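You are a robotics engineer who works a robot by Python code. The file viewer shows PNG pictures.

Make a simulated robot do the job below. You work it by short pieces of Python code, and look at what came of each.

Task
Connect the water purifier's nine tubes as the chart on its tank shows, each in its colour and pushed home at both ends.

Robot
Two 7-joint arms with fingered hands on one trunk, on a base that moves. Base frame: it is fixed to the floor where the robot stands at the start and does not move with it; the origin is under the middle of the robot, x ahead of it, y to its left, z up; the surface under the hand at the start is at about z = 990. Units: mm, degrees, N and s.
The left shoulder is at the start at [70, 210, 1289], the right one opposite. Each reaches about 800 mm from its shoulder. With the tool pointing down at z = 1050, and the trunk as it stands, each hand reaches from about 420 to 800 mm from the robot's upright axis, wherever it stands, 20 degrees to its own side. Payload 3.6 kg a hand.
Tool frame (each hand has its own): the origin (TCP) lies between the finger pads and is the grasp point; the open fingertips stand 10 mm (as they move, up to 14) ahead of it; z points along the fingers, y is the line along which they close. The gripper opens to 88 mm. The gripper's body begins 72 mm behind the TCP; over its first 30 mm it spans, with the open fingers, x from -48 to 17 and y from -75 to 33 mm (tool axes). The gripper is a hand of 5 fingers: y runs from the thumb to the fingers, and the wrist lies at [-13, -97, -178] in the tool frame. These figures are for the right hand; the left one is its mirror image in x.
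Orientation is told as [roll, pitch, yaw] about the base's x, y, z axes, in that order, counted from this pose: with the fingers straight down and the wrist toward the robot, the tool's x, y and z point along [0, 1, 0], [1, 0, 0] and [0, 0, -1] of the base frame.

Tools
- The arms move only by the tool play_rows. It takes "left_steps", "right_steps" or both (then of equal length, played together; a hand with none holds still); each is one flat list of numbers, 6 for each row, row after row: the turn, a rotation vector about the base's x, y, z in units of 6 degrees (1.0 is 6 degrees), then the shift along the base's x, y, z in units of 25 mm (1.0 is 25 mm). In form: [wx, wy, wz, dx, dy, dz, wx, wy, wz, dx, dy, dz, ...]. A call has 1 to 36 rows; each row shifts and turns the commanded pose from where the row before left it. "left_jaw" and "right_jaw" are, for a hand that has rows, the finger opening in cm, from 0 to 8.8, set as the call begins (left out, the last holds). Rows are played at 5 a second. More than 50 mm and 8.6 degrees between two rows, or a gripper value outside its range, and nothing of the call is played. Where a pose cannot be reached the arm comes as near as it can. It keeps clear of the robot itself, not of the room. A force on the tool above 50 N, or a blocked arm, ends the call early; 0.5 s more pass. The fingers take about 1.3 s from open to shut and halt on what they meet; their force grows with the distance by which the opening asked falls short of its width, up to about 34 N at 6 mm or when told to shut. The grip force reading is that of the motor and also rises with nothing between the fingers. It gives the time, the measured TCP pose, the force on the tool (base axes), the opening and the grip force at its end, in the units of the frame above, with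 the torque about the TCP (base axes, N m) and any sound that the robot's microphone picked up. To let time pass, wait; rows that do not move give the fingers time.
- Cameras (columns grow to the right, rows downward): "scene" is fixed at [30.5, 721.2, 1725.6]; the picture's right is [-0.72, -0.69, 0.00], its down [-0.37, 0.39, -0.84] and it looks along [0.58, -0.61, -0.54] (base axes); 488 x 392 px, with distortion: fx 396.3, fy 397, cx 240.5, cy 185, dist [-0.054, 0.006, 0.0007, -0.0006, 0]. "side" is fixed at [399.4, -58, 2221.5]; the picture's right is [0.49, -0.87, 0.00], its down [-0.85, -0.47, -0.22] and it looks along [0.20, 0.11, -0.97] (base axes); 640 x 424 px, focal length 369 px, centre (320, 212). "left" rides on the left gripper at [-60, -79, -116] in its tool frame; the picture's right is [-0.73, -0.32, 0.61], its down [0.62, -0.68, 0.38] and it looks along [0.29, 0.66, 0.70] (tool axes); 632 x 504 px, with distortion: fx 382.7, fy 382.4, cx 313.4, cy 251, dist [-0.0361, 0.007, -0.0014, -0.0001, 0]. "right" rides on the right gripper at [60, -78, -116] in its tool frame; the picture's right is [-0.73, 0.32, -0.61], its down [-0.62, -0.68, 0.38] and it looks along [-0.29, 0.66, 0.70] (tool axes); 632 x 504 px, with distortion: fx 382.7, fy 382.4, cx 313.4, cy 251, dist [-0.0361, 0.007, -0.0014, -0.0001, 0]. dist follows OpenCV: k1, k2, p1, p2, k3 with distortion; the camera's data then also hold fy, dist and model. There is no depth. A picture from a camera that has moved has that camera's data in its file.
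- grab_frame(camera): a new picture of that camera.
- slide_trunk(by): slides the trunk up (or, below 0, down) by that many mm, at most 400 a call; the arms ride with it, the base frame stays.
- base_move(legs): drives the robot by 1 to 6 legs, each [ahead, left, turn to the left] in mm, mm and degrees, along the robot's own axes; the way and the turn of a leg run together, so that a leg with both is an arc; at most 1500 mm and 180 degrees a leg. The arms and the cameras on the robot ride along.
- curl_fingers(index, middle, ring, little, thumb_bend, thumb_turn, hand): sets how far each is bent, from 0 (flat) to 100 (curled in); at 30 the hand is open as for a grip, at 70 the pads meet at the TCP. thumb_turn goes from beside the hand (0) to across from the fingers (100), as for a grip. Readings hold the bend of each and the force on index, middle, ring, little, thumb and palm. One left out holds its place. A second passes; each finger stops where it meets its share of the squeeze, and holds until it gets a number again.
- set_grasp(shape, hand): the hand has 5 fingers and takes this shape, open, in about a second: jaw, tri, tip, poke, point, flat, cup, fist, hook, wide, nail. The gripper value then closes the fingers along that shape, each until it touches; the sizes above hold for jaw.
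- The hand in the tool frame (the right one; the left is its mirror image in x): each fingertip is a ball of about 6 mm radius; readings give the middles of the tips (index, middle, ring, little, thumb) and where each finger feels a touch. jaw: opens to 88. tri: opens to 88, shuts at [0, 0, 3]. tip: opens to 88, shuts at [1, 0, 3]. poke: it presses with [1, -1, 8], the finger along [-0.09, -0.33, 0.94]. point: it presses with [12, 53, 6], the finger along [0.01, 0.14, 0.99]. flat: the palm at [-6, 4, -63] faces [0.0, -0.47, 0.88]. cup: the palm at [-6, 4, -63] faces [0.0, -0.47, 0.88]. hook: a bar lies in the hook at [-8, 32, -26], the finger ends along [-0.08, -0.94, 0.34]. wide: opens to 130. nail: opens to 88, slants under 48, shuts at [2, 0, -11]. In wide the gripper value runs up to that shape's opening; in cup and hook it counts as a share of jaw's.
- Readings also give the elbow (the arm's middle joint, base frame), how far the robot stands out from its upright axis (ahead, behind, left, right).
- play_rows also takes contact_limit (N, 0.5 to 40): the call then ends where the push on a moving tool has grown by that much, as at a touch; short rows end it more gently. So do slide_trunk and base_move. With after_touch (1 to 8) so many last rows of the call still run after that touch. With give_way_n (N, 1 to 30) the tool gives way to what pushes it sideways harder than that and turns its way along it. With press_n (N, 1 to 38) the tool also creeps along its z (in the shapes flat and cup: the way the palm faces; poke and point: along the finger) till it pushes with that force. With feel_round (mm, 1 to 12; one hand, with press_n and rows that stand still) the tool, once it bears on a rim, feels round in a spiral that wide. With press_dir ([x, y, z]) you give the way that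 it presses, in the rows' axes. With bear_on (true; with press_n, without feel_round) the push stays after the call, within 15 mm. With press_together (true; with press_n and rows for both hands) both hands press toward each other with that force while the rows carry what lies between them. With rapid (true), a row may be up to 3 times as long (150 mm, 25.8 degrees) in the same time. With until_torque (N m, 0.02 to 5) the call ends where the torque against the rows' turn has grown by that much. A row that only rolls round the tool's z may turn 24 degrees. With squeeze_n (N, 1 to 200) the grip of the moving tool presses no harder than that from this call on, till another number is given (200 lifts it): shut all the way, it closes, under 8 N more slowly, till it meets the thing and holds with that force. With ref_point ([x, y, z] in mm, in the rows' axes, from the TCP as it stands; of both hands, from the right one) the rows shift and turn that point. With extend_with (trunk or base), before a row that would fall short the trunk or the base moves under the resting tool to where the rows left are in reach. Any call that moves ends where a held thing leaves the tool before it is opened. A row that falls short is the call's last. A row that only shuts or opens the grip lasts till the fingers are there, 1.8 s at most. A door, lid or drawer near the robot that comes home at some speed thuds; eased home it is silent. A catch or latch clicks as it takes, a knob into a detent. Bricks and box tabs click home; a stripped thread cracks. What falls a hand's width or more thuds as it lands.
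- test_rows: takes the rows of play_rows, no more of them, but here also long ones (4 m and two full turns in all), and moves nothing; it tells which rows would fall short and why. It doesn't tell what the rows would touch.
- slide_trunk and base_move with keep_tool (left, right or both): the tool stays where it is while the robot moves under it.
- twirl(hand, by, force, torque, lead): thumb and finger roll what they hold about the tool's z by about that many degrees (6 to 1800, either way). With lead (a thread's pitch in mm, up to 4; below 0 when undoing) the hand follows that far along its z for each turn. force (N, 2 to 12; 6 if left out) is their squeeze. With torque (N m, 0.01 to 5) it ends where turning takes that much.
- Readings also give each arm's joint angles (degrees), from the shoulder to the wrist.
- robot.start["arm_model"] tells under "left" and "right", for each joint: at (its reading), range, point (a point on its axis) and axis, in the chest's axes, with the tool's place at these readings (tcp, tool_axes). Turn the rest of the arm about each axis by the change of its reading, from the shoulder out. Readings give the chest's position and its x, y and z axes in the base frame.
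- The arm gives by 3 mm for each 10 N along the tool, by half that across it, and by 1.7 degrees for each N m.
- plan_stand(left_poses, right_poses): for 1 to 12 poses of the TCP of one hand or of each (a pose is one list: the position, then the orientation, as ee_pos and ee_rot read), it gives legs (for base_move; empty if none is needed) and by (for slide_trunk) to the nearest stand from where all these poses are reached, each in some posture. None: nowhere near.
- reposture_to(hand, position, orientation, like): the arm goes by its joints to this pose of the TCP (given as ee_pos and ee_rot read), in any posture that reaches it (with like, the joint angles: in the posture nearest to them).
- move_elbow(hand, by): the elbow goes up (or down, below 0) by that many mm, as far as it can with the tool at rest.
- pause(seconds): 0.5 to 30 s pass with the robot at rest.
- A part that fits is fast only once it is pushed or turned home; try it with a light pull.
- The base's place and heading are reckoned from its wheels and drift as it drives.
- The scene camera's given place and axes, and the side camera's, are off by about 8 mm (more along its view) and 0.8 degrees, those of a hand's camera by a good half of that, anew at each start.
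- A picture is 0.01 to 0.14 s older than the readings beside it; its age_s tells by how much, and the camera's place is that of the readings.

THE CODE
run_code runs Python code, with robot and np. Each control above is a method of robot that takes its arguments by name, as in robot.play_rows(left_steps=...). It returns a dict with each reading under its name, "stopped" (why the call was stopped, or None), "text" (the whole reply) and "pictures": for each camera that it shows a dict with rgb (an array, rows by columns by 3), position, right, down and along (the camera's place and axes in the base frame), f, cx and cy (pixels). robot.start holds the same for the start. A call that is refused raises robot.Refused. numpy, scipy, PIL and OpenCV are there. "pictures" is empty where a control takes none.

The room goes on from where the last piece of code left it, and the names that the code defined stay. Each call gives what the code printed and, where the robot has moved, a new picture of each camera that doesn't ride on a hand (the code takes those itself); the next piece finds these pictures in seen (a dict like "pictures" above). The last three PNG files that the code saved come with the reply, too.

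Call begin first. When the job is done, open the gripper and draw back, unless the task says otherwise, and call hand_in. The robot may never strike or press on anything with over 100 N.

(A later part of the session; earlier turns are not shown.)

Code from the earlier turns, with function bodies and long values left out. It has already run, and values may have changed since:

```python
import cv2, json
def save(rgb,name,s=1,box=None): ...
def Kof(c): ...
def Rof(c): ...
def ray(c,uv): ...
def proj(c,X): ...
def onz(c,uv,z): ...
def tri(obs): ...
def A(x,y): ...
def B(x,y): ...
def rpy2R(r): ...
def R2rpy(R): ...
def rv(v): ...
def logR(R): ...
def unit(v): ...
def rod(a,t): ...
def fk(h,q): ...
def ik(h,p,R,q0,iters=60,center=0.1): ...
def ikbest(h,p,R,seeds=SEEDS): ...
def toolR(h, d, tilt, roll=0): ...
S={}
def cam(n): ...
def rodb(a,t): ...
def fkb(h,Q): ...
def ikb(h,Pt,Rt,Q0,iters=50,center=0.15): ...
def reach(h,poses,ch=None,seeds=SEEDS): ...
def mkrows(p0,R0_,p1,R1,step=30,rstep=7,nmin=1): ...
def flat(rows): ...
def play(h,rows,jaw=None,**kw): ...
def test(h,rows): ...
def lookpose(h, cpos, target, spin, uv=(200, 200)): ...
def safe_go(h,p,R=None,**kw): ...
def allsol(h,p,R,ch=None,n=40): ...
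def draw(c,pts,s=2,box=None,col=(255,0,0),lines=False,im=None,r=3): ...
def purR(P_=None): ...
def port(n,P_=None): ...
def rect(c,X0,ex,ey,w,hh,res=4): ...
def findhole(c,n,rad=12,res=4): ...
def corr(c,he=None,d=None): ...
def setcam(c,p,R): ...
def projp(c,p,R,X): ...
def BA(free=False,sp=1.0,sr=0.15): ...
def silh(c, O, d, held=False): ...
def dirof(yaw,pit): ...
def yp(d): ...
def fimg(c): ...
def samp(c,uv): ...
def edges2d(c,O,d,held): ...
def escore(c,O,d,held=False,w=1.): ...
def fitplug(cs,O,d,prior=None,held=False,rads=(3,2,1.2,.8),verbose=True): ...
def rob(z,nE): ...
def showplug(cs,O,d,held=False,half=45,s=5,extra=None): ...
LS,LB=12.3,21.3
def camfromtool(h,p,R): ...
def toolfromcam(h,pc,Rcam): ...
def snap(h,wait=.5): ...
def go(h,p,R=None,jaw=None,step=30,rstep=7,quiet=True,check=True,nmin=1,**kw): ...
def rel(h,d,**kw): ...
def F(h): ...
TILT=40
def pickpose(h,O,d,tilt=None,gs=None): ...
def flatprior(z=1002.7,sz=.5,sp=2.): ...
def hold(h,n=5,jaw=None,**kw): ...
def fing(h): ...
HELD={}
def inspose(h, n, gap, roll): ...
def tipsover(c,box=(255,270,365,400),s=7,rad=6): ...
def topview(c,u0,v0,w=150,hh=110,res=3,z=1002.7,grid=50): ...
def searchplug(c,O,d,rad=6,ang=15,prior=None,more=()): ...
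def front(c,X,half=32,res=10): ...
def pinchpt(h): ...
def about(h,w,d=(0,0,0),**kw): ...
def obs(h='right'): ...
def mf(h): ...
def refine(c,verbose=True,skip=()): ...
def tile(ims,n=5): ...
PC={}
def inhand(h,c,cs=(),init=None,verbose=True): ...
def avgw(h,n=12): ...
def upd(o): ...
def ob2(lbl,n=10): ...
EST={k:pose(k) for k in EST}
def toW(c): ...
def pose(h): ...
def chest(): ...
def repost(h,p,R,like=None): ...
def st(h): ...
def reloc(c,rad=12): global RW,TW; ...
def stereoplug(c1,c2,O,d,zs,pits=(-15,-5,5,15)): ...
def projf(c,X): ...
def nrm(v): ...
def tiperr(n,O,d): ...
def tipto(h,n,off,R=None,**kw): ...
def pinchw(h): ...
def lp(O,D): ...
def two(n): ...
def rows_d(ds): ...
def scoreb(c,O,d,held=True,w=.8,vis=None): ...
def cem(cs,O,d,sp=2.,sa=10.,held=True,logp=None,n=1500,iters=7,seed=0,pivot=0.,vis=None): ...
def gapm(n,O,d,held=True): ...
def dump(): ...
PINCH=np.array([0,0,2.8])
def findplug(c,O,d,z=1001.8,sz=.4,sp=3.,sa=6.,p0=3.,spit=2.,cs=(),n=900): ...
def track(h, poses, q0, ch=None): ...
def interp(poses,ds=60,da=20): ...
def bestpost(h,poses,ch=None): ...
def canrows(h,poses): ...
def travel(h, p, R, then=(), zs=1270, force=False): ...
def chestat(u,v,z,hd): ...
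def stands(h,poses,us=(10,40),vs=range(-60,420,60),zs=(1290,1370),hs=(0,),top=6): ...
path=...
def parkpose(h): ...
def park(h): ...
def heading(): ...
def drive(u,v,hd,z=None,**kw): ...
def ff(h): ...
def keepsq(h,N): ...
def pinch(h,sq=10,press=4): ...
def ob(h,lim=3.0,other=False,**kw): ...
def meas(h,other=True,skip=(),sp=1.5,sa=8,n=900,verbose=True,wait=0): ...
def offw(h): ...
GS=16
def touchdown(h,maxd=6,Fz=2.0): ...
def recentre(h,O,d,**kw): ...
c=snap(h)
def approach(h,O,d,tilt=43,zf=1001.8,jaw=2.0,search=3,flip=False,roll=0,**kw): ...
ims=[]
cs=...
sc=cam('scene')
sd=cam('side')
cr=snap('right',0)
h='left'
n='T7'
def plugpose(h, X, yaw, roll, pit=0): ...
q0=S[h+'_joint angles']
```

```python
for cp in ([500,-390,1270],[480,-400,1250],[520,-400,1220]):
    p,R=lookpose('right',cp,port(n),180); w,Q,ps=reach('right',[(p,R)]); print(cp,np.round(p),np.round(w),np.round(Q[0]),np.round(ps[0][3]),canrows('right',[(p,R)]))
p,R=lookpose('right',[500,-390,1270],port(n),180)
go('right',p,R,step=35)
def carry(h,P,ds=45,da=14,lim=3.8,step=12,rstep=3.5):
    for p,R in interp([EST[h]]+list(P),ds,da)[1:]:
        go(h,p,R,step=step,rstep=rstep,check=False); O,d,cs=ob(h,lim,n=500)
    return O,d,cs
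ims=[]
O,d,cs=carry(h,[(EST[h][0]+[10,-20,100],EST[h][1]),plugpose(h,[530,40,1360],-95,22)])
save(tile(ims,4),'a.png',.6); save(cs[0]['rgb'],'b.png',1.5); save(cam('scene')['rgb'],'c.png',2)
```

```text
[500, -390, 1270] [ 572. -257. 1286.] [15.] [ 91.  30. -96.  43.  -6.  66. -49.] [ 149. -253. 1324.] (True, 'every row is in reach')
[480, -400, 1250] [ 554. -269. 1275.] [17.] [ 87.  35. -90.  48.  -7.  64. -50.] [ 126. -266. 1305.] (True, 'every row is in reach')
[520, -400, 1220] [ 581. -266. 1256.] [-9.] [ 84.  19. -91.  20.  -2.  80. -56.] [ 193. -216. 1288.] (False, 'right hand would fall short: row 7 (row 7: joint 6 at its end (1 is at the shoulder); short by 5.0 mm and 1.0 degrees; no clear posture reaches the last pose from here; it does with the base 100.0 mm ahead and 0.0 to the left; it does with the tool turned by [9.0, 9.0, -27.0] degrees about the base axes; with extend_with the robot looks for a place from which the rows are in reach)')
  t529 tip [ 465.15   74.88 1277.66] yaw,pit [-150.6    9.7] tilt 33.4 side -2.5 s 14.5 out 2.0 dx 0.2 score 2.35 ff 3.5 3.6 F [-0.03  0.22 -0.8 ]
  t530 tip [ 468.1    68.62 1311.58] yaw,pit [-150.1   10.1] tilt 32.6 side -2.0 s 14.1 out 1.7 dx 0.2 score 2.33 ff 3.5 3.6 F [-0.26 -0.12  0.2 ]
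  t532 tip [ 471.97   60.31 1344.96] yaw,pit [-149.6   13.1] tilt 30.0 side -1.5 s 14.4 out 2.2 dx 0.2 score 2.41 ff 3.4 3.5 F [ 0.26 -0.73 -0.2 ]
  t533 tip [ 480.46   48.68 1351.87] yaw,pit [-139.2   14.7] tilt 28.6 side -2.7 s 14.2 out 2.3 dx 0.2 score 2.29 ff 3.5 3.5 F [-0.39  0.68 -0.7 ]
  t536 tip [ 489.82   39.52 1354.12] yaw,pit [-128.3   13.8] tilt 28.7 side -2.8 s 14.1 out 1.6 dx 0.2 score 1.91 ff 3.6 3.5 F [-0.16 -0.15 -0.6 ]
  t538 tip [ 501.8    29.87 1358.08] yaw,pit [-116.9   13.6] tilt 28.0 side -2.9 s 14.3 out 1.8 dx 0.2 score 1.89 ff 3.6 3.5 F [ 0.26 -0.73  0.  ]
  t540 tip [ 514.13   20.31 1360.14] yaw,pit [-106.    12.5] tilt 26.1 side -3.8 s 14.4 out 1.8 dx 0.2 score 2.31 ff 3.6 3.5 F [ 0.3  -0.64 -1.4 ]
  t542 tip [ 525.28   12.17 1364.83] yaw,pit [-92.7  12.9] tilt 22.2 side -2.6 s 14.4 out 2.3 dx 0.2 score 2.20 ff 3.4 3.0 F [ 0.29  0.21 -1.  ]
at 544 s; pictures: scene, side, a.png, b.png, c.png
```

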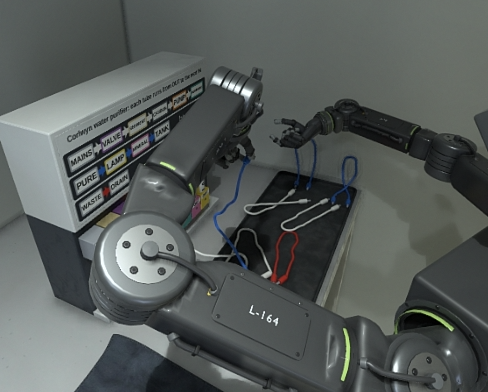

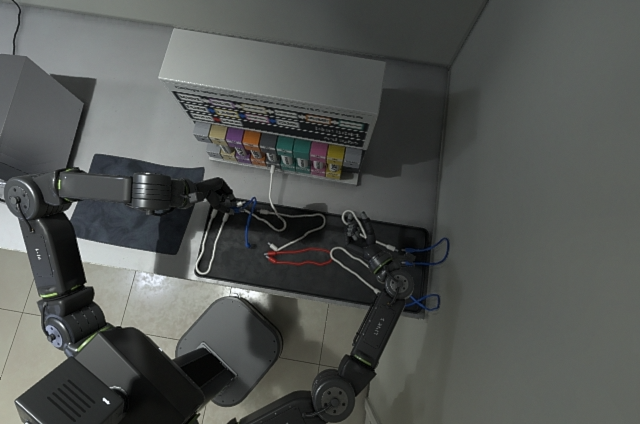

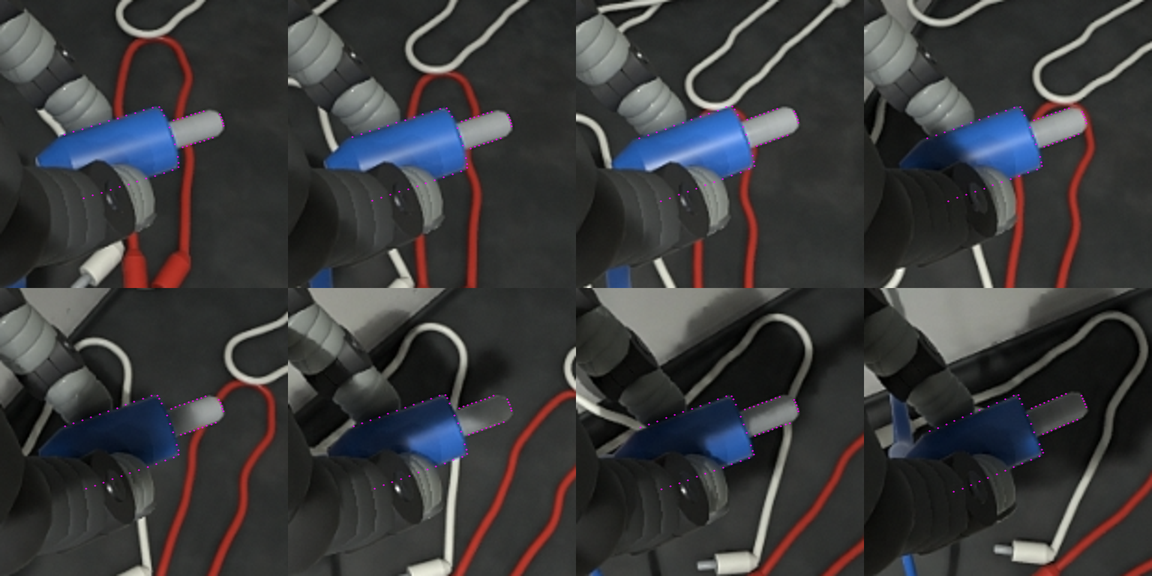

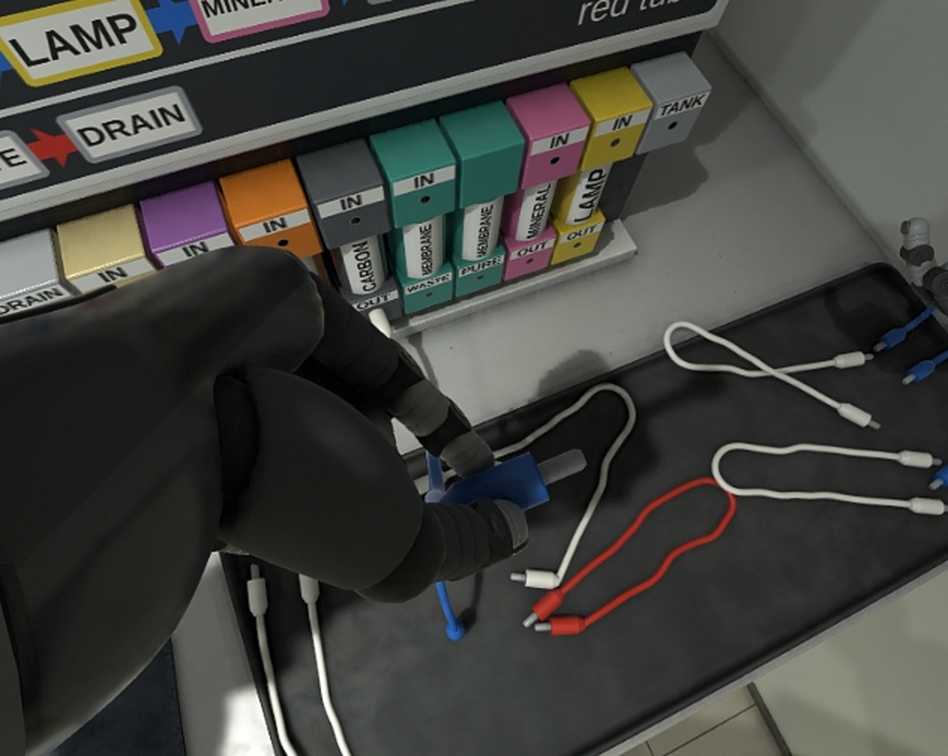

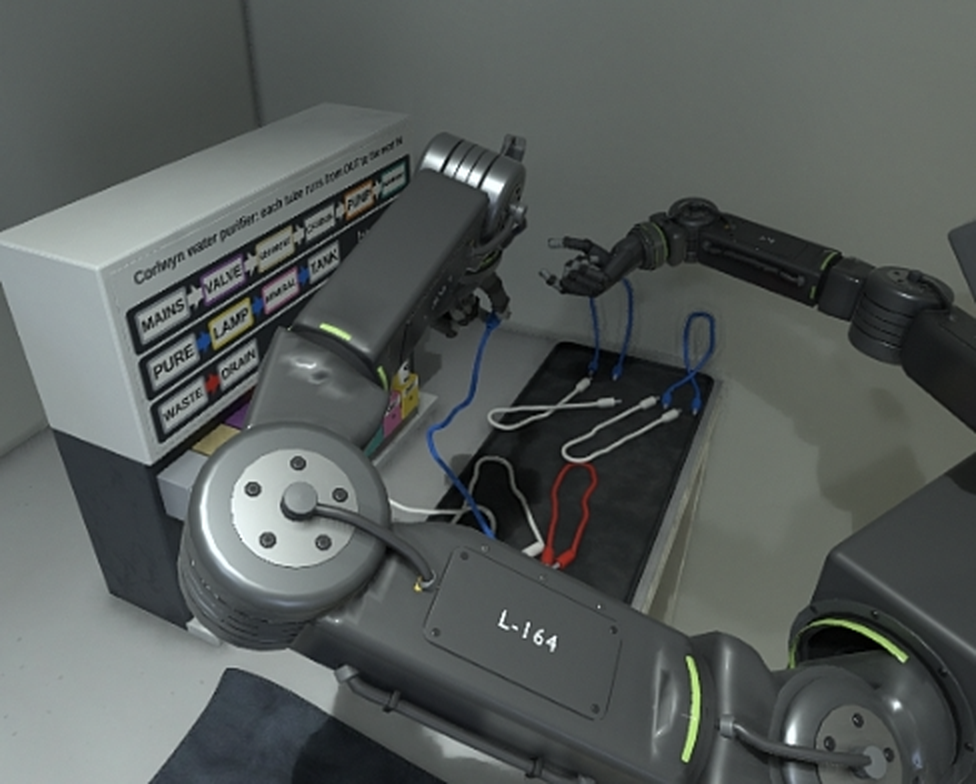

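```python
q0=S[h+'_joint angles']
for roll in (75,90):
  for z in (1400,1380):
    P=[EST[h],plugpose(h,[545,20,z],-75,60),plugpose(h,[580,-60,z],-40,roll),plugpose(h,[600,-128,z-40],-10,roll),plugpose(h,[650,-128,1260],-1.4,roll),inspose(h,n,20,roll),inspose(h,n,-12,roll)]
    w,Qs,Es=track(h,interp(P),[q0]); print(roll,z,w,np.round(Qs[-1][0]),np.round(Es[-1][0]),canrows(h,P))
```

```text
75 1400 [-206.08] [  96.   15. -102.   43.  -74.   49.  -13.] [ 489.  243. 1338.] (True, 'every row is in reach')
75 1380 [1.] [  96.   15. -102.   43.  -74.   49.  -13.] [ 489.  243. 1337.] (True, 'every row is in reach')
90 1400 [-206.08] [ 91.  23. -97.  54. -74.  34. -12.] [ 504.  283. 1312.] (True, 'every row is in reach')
90 1380 [1.] [ 91.  23. -97.  54. -74.  34. -12.] [ 504.  283. 1312.] (True, 'every row is in reach')
at 544 s; pictures: scene, side
```

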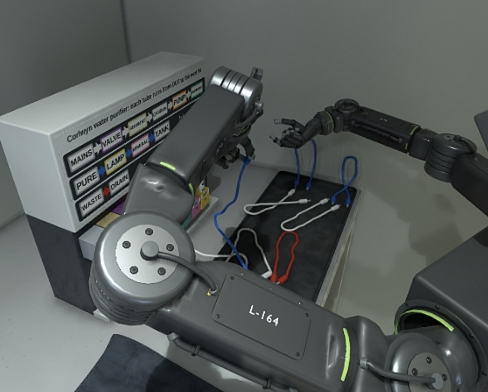

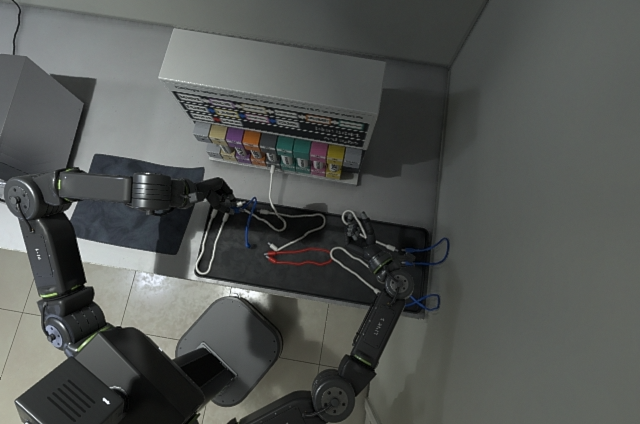

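```python
ims=[]
z=1392
O,d,cs=carry(h,[plugpose(h,[545,20,z],-75,60)],ds=60,da=20)
O,d,cs=carry(h,[plugpose(h,[580,-50,z],-40,85),plugpose(h,[610,-120,z-10],-10,90)],ds=60,da=20)
save(tile(ims,4),'a.png',.6); save(cs[0]['rgb'],'b.png',1.5); save(np.hstack([cv2.resize(cam('scene')['rgb'],(627,504)),cam('right')['rgb']]),'c.png',1.2)
```

```text
STOPPED: stopped in row 4 (left hand): the held thing left the tool; the commanded pose is now the 
HEARD thud, thud
go left err [-3.71  5.14 -6.08] rot [-1.23 -6.49 -1.9 ] q [ 130.   45. -102.   98.  -69.   74.  -79.]
Traceback (most recent call last):
  File "code97", line 3, in <module>
    O,d,cs=carry(h,[plugpose(h,[545,20,z],-75,60)],ds=60,da=20)
           ~~~~~^^^^^^^^^^^^^^^^^^^^^^^^^^^^^^^^^^^^^^^^^^^^^^^
  File "code95", line 7, in carry
    go(h,p,R,step=step,rstep=rstep,check=False); O,d,cs=ob(h,lim,n=500)
    ~~^^^^^^^^^^^^^^^^^^^^^^^^^^^^^^^^^^^^^^^^^
  File "code22", line 28, in go
    if o['stopped'] and 'contact_limit' not in kw: raise RuntimeError('stopped '+o['text'])
                                                   ^^^^^^^^^^^^^^^^^^^^^^^^^^^^^^^^^^^^^^^^
RuntimeError: stopped time: 545.5
left_ee_pos: [486.7, 215.5, 1366.9]
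left_ee_rot: [-34.5, 28.5, 16.8]
left_wrist_force: [-0.2, 0.0, -0.7]
left_moment: [0.02, 0.0, 0.01]
left_opening: 0.2
left_grasp_force: 2.0
left_shape: tip
left_bend: [69.0, 93.0, 95.0, 96.0, 71.0, 100.0]
left_finger forces: [0.0, 0.0, 0.1, 0.1, 0.1, 0.0]
left_fingertips: [[-0.8, 4.8, 4.0], [8.7, -2.6, -40.1], [21.4, -6.1, -46.3], [31.4, -7.4, -52.0], [-0.6, -6.0, 2.8]]
left_joint angles: [129.8, 45.3, -102.1, 97.7, -69.2, 73.8, -78.8]
left_elbow: [290.9, 563.1, 1460.3]
right_ee_pos: [627.4, -49.7, 1287.1]
right_ee_rot: [-115.4, 45.7, 112.9]
right_wrist_force: [0.0, -0.3, 0.4]
right_moment: [0.01, -0.05, 0.01]
right_opening: 29.5
right_grasp_force: 0.1
right_shape: tip
right_bend: [56.0, 93.0, 95.0, 96.0, 57.0, 100.0]
right_finger forces: [0.0, 0.1, 0.0, 0.0, 0.1, 0.1]
right_fingertips: [[0.2, 20.3, 2.9], [-8.1, -4.4, -40.4], [-20.6, -6.5, -47.0], [-30.1, -7.2, -52.4], [-0.6, -21.4, 2.1]]
right_joint angles: [87.7, 31.0, -83.6, 44.1, -18.2, 65.8, -42.7]
right_elbow: [221.7, -195.6, 1303.6]
left joints allow a turn about the tool's z of: [80.0, -40.0]
trunk travel left (down, up): [-849.0, 91.0]
robot x, y, heading: [-39.7, 212.8, -12.4]
stands out: [736.0, 267.0, 480.0, 405.0]
chest position: [-40.4, 215.0, 1311.1]
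chest axes: [[0.9776, -0.2106, -0.0032], [0.2106, 0.9776, -0.0002], [0.0032, -0.0005, 1.0]]
heard: thud, thud
stopped in row 4 (left hand): the held thing left the tool; the commanded pose is now the measured one
at 546 s; pictures: scene, side
```

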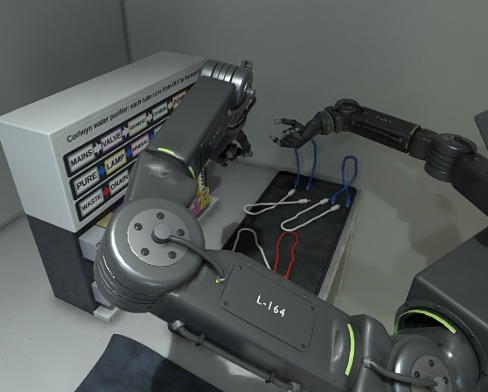

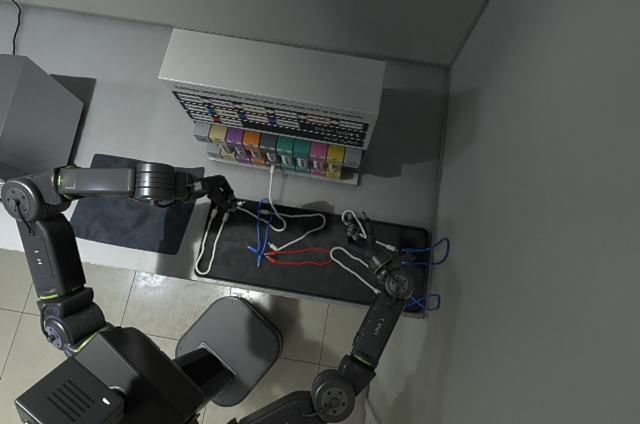

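```python
h='left'
EST[h]=pose(h)
# show the left hand to the right camera from its index side
cr=snap('right',0); print(cr['position'],cr['along'])
X=cr['position']+unit(port('T5')-cr['position']+[-200,0,100])*300; print(X)
R=toolR(h,dirof(-95,0),0,0)
print(canrows(h,[(X+[0,60,0],R)]))
save(cr['rgb'],'a.png',1.5); save(cam('left')['rgb'],'b.png',1.5)
print(robot.start['text'][-3000:] if 'text' in robot.start else robot.start.keys())
```

```text
[ 501.91 -392.55 1270.03] [ 0.47  0.88 -0.08]
[ 542.36  -95.77 1286.81]
(True, 'every row is in reach')
time: 0.0
left_ee_pos: [457.3, 224.1, 1463.6]
left_ee_rot: [0.0, 0.0, 0.1]
left_wrist_force: [1.6, -0.1, 0.6]
left_moment: [0.0, 0.01, 0.0]
left_opening: 87.7
left_grasp_force: 0.1
left_shape: jaw
left_bend: [30.0, 30.0, 30.0, 30.0, 30.0, 97.0]
left_finger forces: [0.0, 0.0, 0.0, 0.0, 0.0, 0.0]
left_fingertips: [[-5.5, 48.8, 2.4], [8.8, 49.6, 2.6], [23.6, 50.5, -1.0], [36.1, 48.0, -17.2], [0.5, -49.9, 1.0]]
left_joint angles: [-8.6, 141.5, 44.0, 92.5, 123.5, -76.3, 36.0]
left_elbow: [128.4, 388.6, 1536.4]
right_ee_pos: [446.8, -220.9, 1478.3]
right_ee_rot: [0.0, 0.0, 0.0]
right_wrist_force: [1.0, -0.4, 0.7]
right_moment: [0.01, -0.01, 0.02]
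right_opening: 87.6
right_grasp_force: 0.0
right_shape: jaw
right_bend: [30.0, 30.0, 30.0, 30.0, 30.0, 97.0]
right_finger forces: [0.0, 0.0, 0.1, 0.0, 0.1, 0.0]
right_fingertips: [[4.3, 48.8, 2.4], [-8.1, 49.7, 3.0], [-22.5, 49.7, 0.4], [-35.7, 48.2, -16.0], [0.0, -49.5, 1.0]]
right_joint angles: [-7.7, 142.1, 45.4, 91.1, 124.6, -78.8, 35.7]
right_elbow: [123.9, -382.7, 1538.5]
trunk travel left (down, up): [-825.0, 115.0]
robot x, y, heading: [0.7, 2.0, 0.0]
stands out: [521.0, 267.0, 465.0, 461.0]
chest position: [2.8, -0.3, 1288.8]
chest axes: [[1.0, 0.0, -0.0018], [0.0, 1.0, 0.0], [0.0018, 0.0, 1.0]]
at 546 s; pictures: scene, side, a.png, b.png
```

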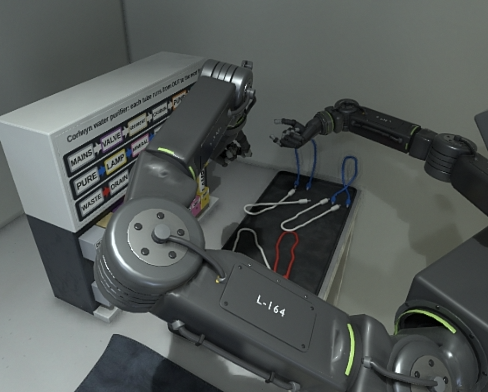

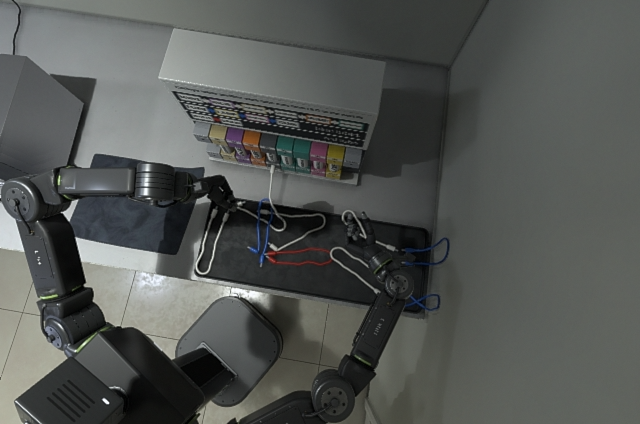

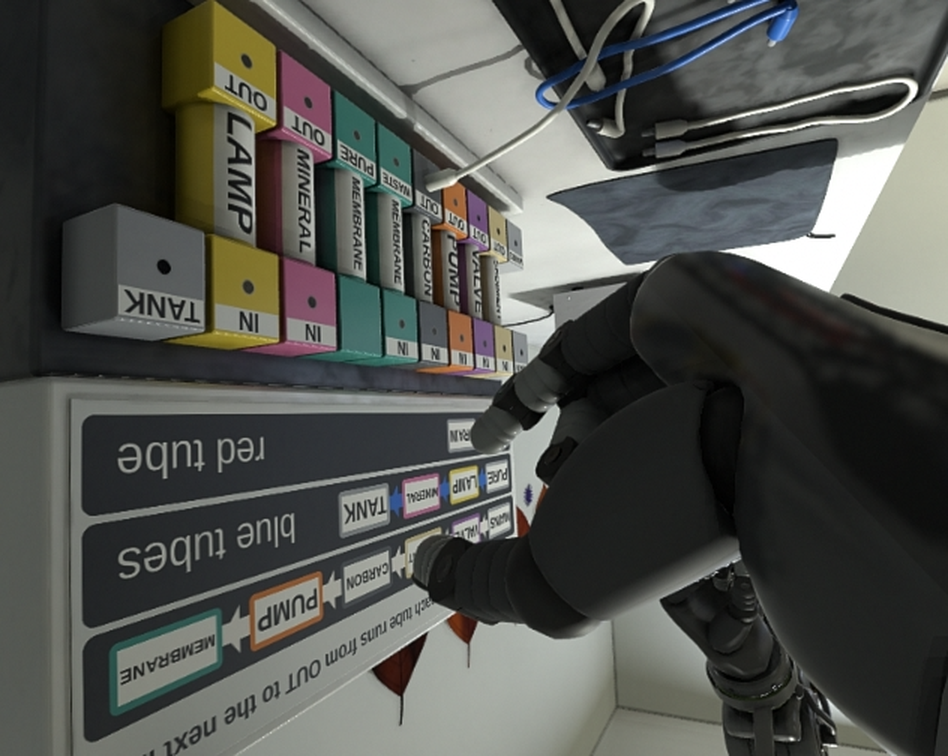

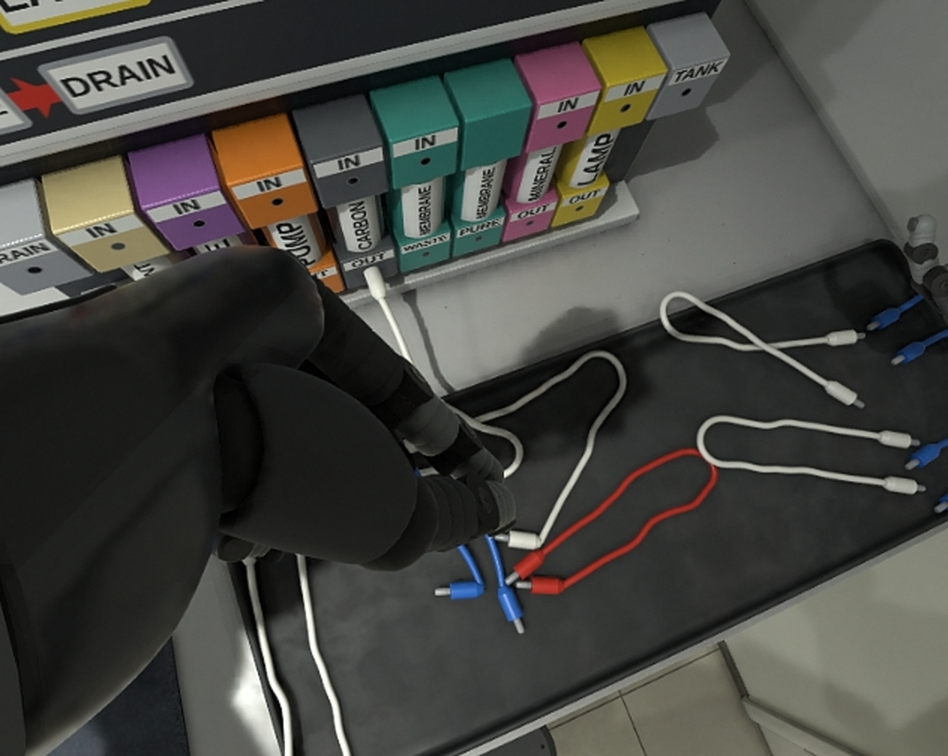

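```python
X=np.array([540,-40,1290.]); cp=np.array([460,-300,1290.])
dd=unit(cp-X); R=toolR('left',dd,0,0)
pr,Rr=lookpose('right',cp,X+[0,0,30],180,uv=(150,260))
print(pr,canrows('right',[(pr,Rr)]),canrows('left',[(X,R)]))
go('right',pr,Rr); go('left',X,R,jaw=3)
ims=[]
for sh in ('tip','tri','jaw','nail'):
    upd(robot.set_grasp(shape=sh,hand='left'))
    row=[]
    for j in (1.4,0):
        hold('left',7,jaw=j,squeeze_n=8); c=snap('right',0); print(sh,j,S['left_opening'],S['left_bend'],S['left_fingertips'])
        p,R=pose('left'); im=rect(c,p-R[:,2]*25,-R[:,2],R[:,1],55,45,4.5); row.append(im)
    ims.append(np.vstack(row))
save(np.hstack(ims),'a.png',.85); save(c['rgb'],'b.png',1.5)
```

```text
[ 444.99 -154.14 1330.49] (False, 'right hand would fall short: row 4, 5 (row 4: joint 6 at its end (1 is at the shoulder); short by 7.0 mm and 2.0 degrees; no clear posture reaches the last pose from here; it does with the base 100.0 mm ahead and 0.0 to the left; it does with the tool turned by [12.0, 2.0, -9.0] degrees about the base axes; with extend_with the robot looks for a place from which the rows are in reach)') (True, 'every row is in reach')
Traceback (most recent call last):
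  File "code99", line 5, in <module>
    go('right',pr,Rr); go('left',X,R,jaw=3)
    ~~^^^^^^^^^^^^^^^
  File "code22", line 23, in go
    if 'every row is in reach' not in t['text']: raise RuntimeError('NOT REACHABLE '+t['text'].split('\n')[0])
                                                 ^^^^^^^^^^^^^^^^^^^^^^^^^^^^^^^^^^^^^^^^^^^^^^^^^^^^^^^^^^^^^
RuntimeError: NOT REACHABLE right hand would fall short: row 4, 5 (row 4: joint 6 at its end (1 is at the shoulder); short by 7.0 mm and 2.0 degrees; no clear posture reaches the last pose from here; it does with the base 100.0 mm ahead and 0.0 to the left; it does with the tool turned by [12.0, 2.0, -9.0] degrees about the base axes; with extend_with the robot looks for a place from which the rows are in reach)
at 546 s; pictures: scene, side
```

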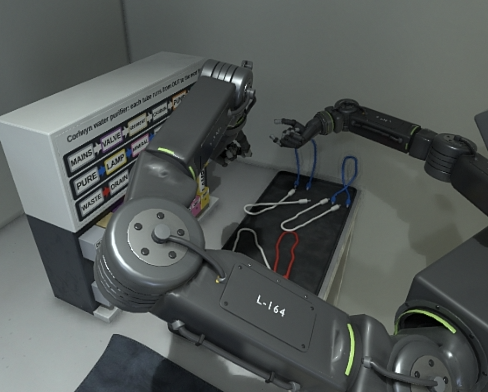

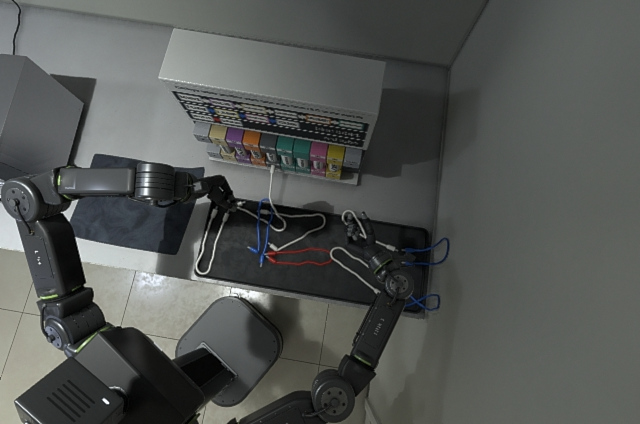

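```python
X=np.array([580,-70,1290.]); cp=np.array([450,-300,1290.])
dd=unit(cp-X); R=toolR('left',dd,0,0)
pr,Rr=lookpose('right',cp,X+[0,0,30],180,uv=(170,260))
print(pr,canrows('right',[(pr,Rr)]),canrows('left',[(X,R)]))
go('right',pr,Rr); go('left',X,R,jaw=3)
ims=[]
for sh in ('tip','tri','jaw','nail'):
    upd(robot.set_grasp(shape=sh,hand='left'))
    row=[]
    for j in (1.4,0):
        hold('left',7,jaw=j,squeeze_n=8); c=snap('right',0); print(sh,j,S['left_opening'],S['left_bend'],S['left_fingertips'])
        p,R=pose('left'); im=rect(c,p-R[:,2]*25,-R[:,2],R[:,1],55,45,4); row.append(im)
    ims.append(np.vstack(row))
save(np.hstack(ims),'a.png',.95); save(c['rgb'],'b.png',1.5)
```

```text
[ 473.19 -155.4  1331.15] (True, 'every row is in reach') (True, 'every row is in reach')
tip 1.4 13.5 [64.0, 93.0, 95.0, 96.0, 64.0, 100.0] [[-0.6, 12.1, 3.3], [6.9, -3.2, -39.2], [21.4, -6.3, -46.8], [31.4, -7.0, -51.8], [0.0, -14.0, 2.3]]
tip 0 0.0 [70.0, 95.0, 97.0, 98.0, 70.0, 100.0] [[-3.2, 1.8, 2.9], [7.5, -2.5, -42.9], [21.3, -6.0, -49.4], [31.6, -7.3, -54.0], [2.1, -4.0, 2.7]]
tri 1.4 13.2 [63.0, 63.0, 95.0, 96.0, 64.0, 100.0] [[-6.7, 13.2, 3.7], [7.5, 12.7, 3.0], [21.2, -5.8, -46.4], [30.1, -7.5, -53.2], [-0.6, -13.5, 3.1]]
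tri 0 0.0 [70.0, 71.0, 100.0, 100.0, 70.0, 100.0] [[-6.7, 1.6, 2.4], [8.1, 2.4, 2.5], [20.5, -4.0, -53.9], [31.1, -5.4, -59.1], [-0.1, -1.8, 1.8]]
jaw 1.4 13.7 [64.0, 63.0, 64.0, 64.0, 64.0, 100.0] [[-5.0, 12.7, 3.5], [9.3, 12.8, 2.7], [22.9, 12.9, -0.1], [35.6, 14.6, -10.0], [0.2, -12.6, 1.3]]
jaw 0 0.0 [70.0, 71.0, 71.0, 71.0, 70.0, 100.0] [[-5.4, 2.3, 4.7], [9.9, 0.5, 2.9], [23.1, 2.3, -0.4], [36.4, 4.3, -10.0], [0.8, -3.1, 2.3]]
nail 1.4 14.0 [72.0, 93.0, 95.0, 96.0, 50.0, 100.0] [[-2.4, 13.1, -9.0], [7.1, -3.2, -39.2], [21.0, -6.5, -46.0], [30.8, -6.3, -51.9], [-2.3, -14.0, -10.4]]
nail 0 0.1 [76.0, 100.0, 100.0, 100.0, 54.0, 100.0] [[-5.6, 1.6, -10.1], [7.5, -2.2, -49.1], [21.4, -5.2, -55.8], [31.4, -4.9, -59.6], [-1.9, -6.4, -12.5]]
at 576 s; pictures: scene, side, a.png, b.png
```

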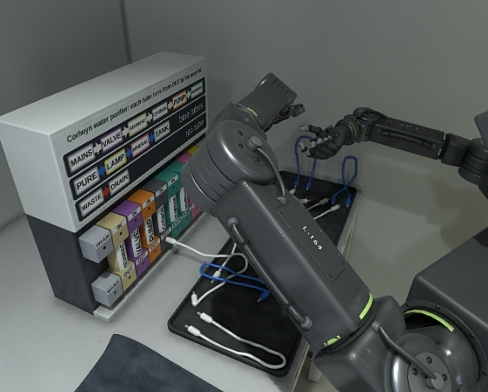

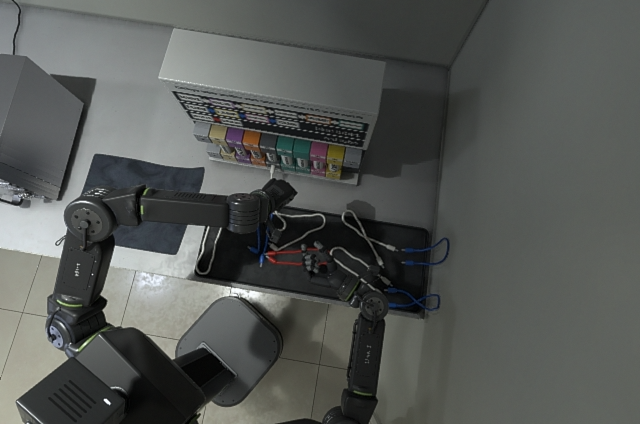

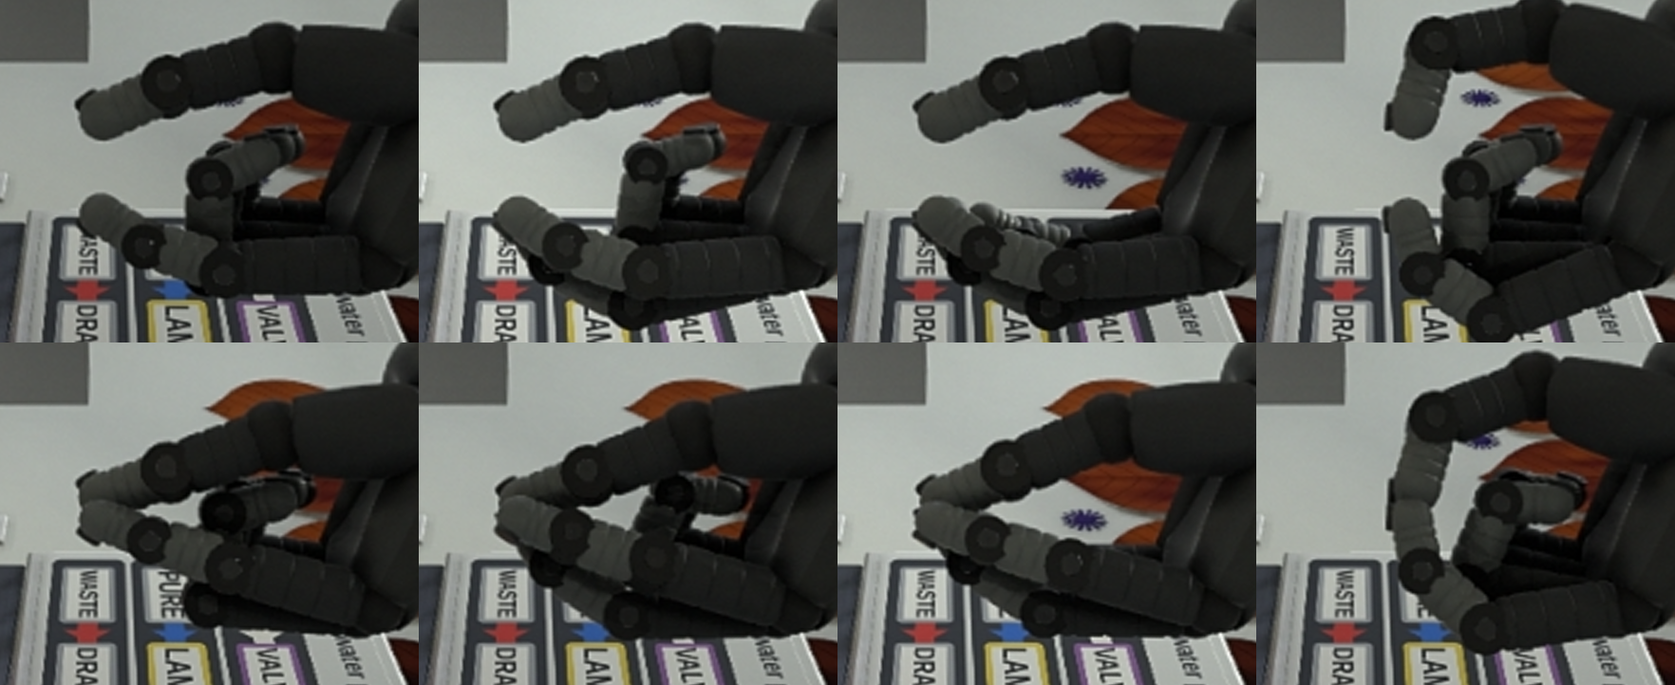

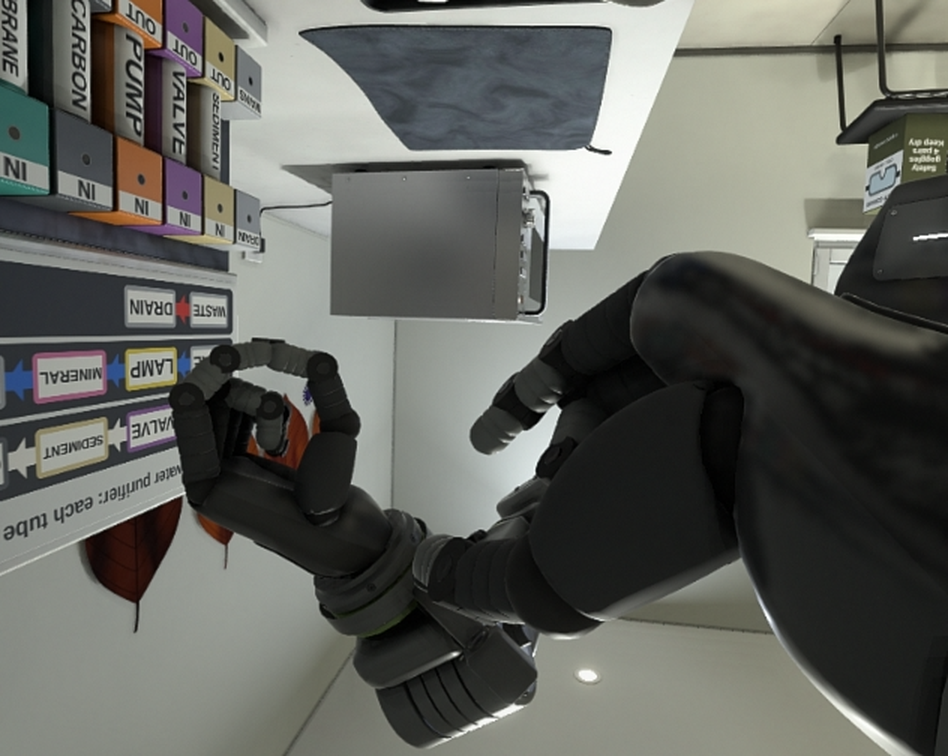

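```python
upd(robot.set_grasp(shape='tri',hand='left')); upd(robot.set_grasp(shape='tri',hand='right'))
hold('left',3,jaw=2.6); hold('right',3,jaw=2.6)
park('right')
p,R=lookpose('left',[440,60,1300],[520,20,1000],90,uv=(170,260))
for spin in (0,45,90,135,180):
    p,R=lookpose('left',[470,40,1330],[530,10,1000],spin,uv=(170,260)); print(spin,np.round(p),canrows('left',[(p,R)])[0])
```

```text
0 [ 496.   84. 1187.] True
45 [ 456.   67. 1181.] True
90 [ 439.   27. 1182.] True
135 [ 455.  -13. 1188.] True
180 [ 495.  -29. 1197.] False
at 585 s; pictures: scene, side
```

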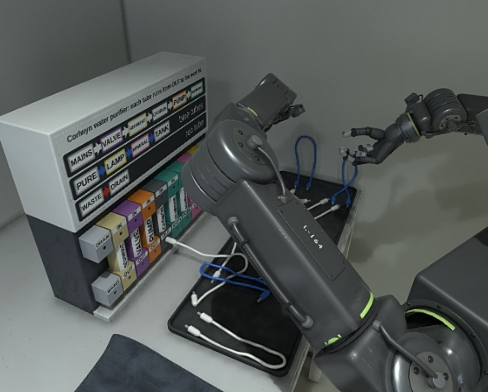

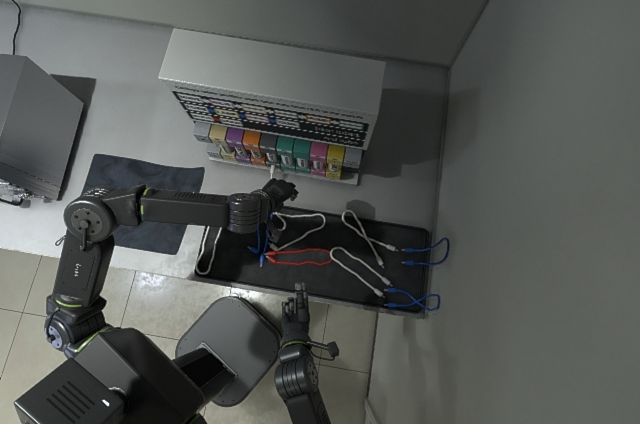

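```python
p,R=lookpose('left',[470,40,1330],[530,10,1000],45,uv=(170,260))
go('left',p,R); c=snap('left'); save(c['rgb'],'b.png',1.5); save(topview(c,530,20,200,150,3),'a.png')
```

```text
at 589 s; pictures: scene, side, b.png, a.png
```

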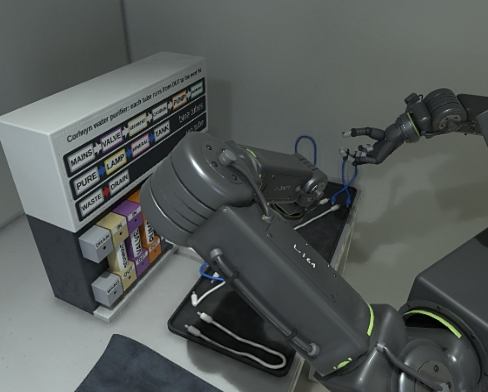

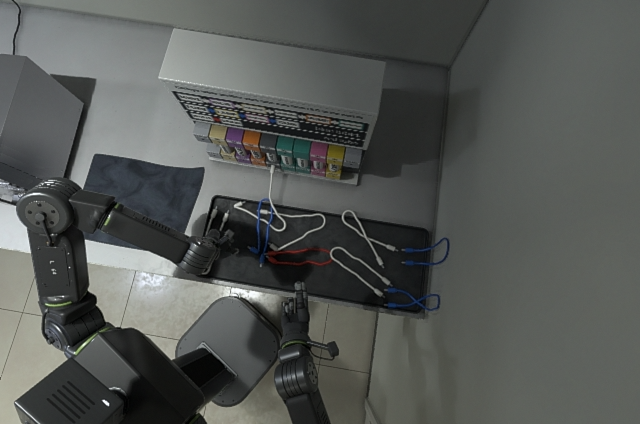

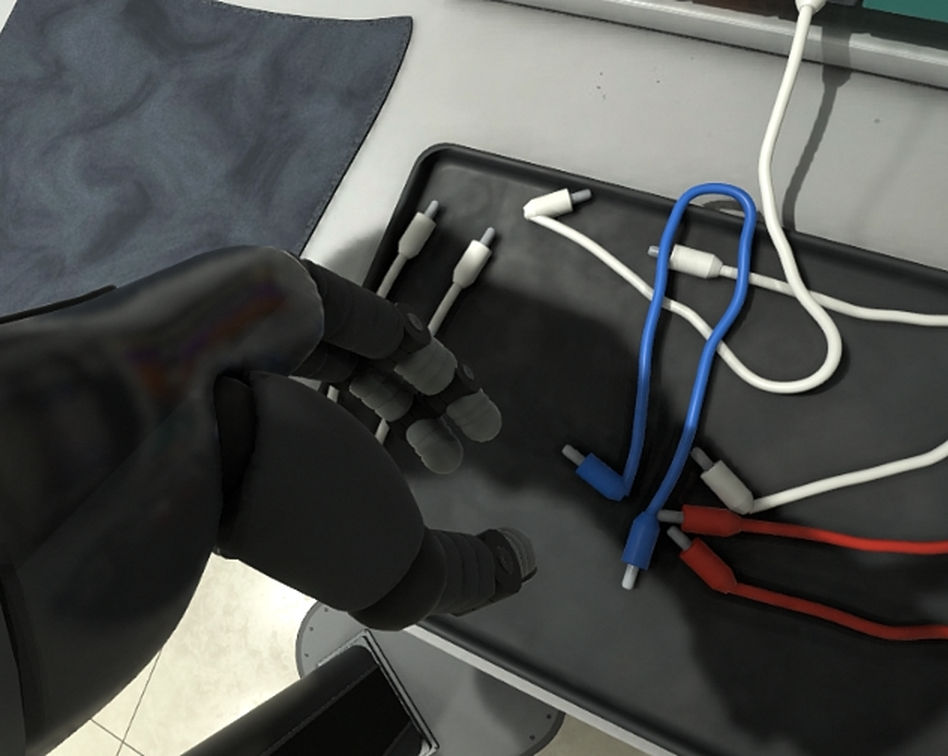

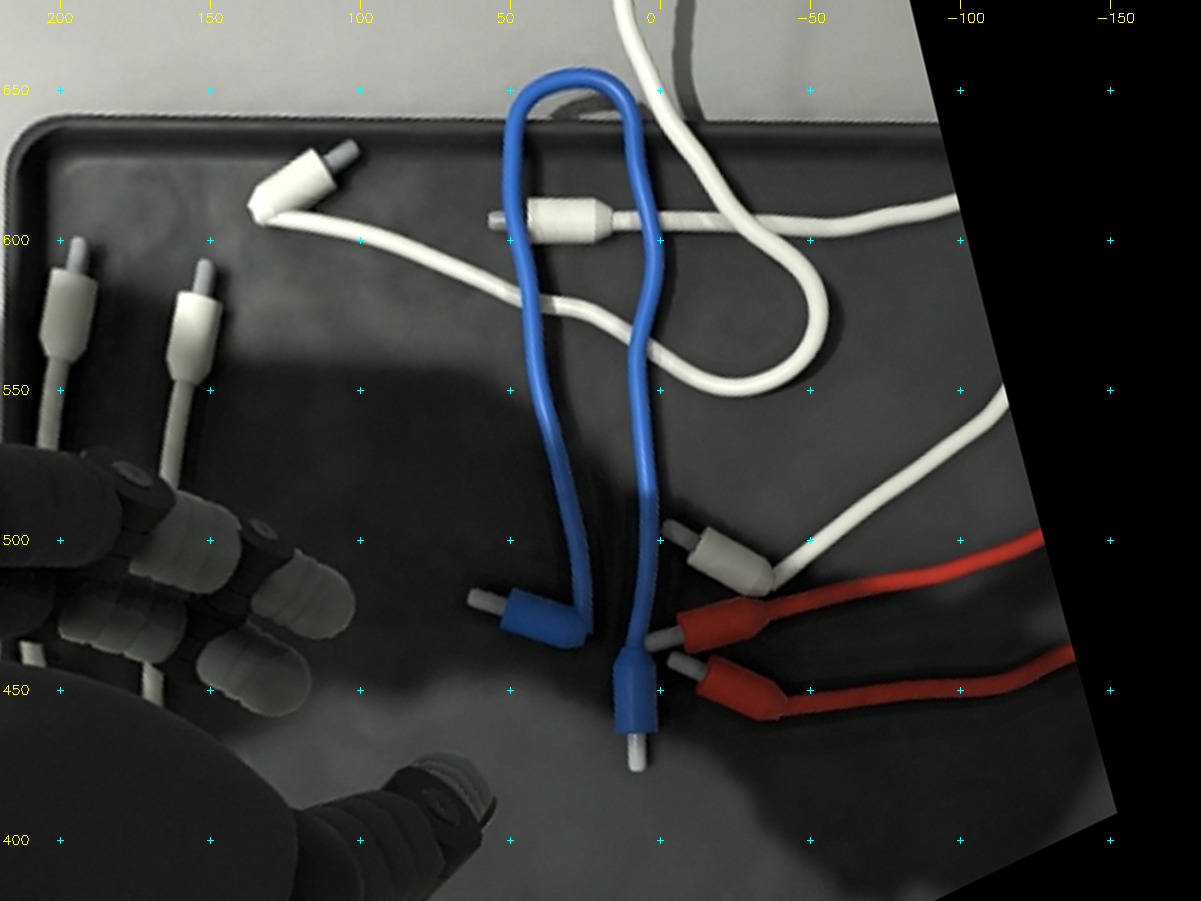

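```python
def pcn(h,tips=None):
    tp=np.array(S[h+'_fingertips']) if tips is None else tips
    f=(tp[0]+tp[1])/2 if tp[1][2]>-8 else tp[0]
    return (f+tp[4])/2,unit(f-tp[4])
def ff(h): return S[h+'_finger forces'][4]
def meas(h,other=False,skip=(),sp=1.5,sa=8,n=700,verbose=True,wait=0):
    s=1 if h=='right' else -1; oh='left' if h=='right' else 'right'
    c=snap(h,wait); refine(c,False,skip); cs=[c]
    if other:
        co=snap(oh,0); refine(co,False,skip); cs.append(co)
    p,R=c['tp'],c['tR']; pc,ny=pcn(h); PC[h]=pc
    if h not in HELD:
        t=np.radians(TILT); dt=np.array([s*np.cos(t),0,np.sin(t)]); dt=unit(dt-ny*(dt@ny)); HELD[h]=(pc+GS*dt,dt)
    Ot,dt=HELD[h]
    def logp(O,D):
        Ot=(O-p)@R; Dt=D@R; g=Ot-((Ot-pc)*Dt).sum(1)[:,None]*Dt-pc
        return -.02*((g@ny)/.8)**2/len(cs)-.01*((Dt@ny)/.15)**2/len(cs)
    O,d,sb=cem(cs,p+R@Ot,R@dt,sp,sa,logp=logp,n=n,pivot=8)
    if sb<1.25:
        O2,d2,sb2=cem(cs,p+R@(pc+GS*dt),R@dt,2.5,16,logp=logp,n=1800,pivot=GS,iters=9)
        if sb2>sb: O,d,sb=O2,d2,sb2
    Ot=R.T@(O-p); dt=R.T@d; HELD[h]=(Ot,dt); S['score']=sb; f=S[h+'_finger forces']
    if verbose: print('  t%.0f tip'%S['time'],np.round(O+LS*d,1),'yp',np.round(yp(d),1),'tilt %.1f side %.1f s %.1f out %.1f sc %.2f'%(np.degrees(np.arctan2(dt[2],s*dt[0])),np.degrees(np.arcsin(dt[1])),(Ot-pc)@dt,offw(h),sb),'ff',f[0],f[1],f[4],'op',S[h+'_opening'])
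    return O,d,cs
h='left'; GS=14.5; TILT=22
O,d,sb=findplug(c,[582,154,1001.8],dirof(-8,2))
for tl in (22,):
    R=toolR(h,dirof(yp(d)[0],0),tl,0); p=O-GS*d
    print(canrows(h,[(p+[0,0,100],R),(p,R)])); print(bestpost(h,[(p+[0,0,100],R),(p,R)])[0])
    R=toolR('right',dirof(yp(d)[0],0),tl,0); print(bestpost('right',[(p+[0,0,100],R),(p,R)])[0])
```

```text
plug [ 580.7   153.72 1001.87] [-11.2   2.8] score 2.82
(True, 'every row is in reach')
-5.376146169724686
-123.7778064710366
at 589 s; pictures: scene, side
```

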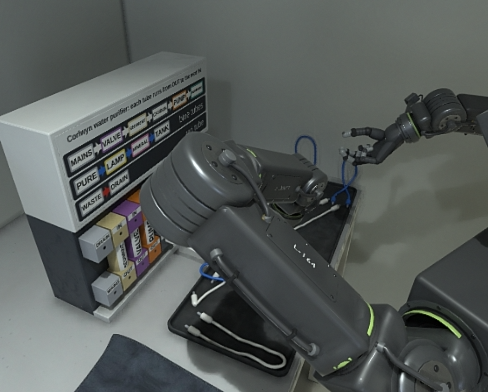

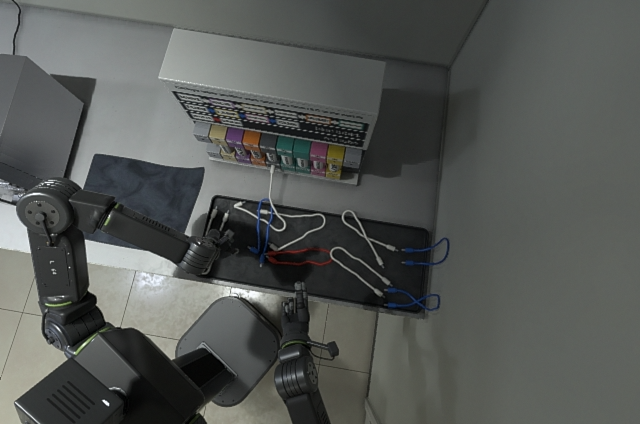

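```python
R=toolR(h,dirof(yp(d)[0],0),22,0); p=O-GS*d
go(h,p+[-20,0,100],R,step=35)
O,d,im=approach(h,O,d,tilt=22)
st(h); save(im,'a.png'); save(cam(h)['rgb'],'b.png',1.5)
```

```text
plug [ 580.11  152.5  1002.15] [-13.    3.4] score 2.56
  plug [ 579.73  152.24 1001.81] [-12.4   2.2] score 1.90
  touch 3.1 [0.0, 3.9, 0.0, 0.1, 0.0, 0.1] [None, [11.0, 14.0, 10.3], None, None, None] z 1002.8
  plug [ 580.2   152.14 1001.78] [-11.7   1.7] score 1.95
left p [ 565.08  156.16 1008.2 ] q [ 111.   15. -147.  106.  -93.   77.   19.] elb [ 482.  261. 1395.] F [ 1.73 -0.52  4.  ] open 20.7 grip 0.0
at 598 s; pictures: scene, side, a.png, b.png
```

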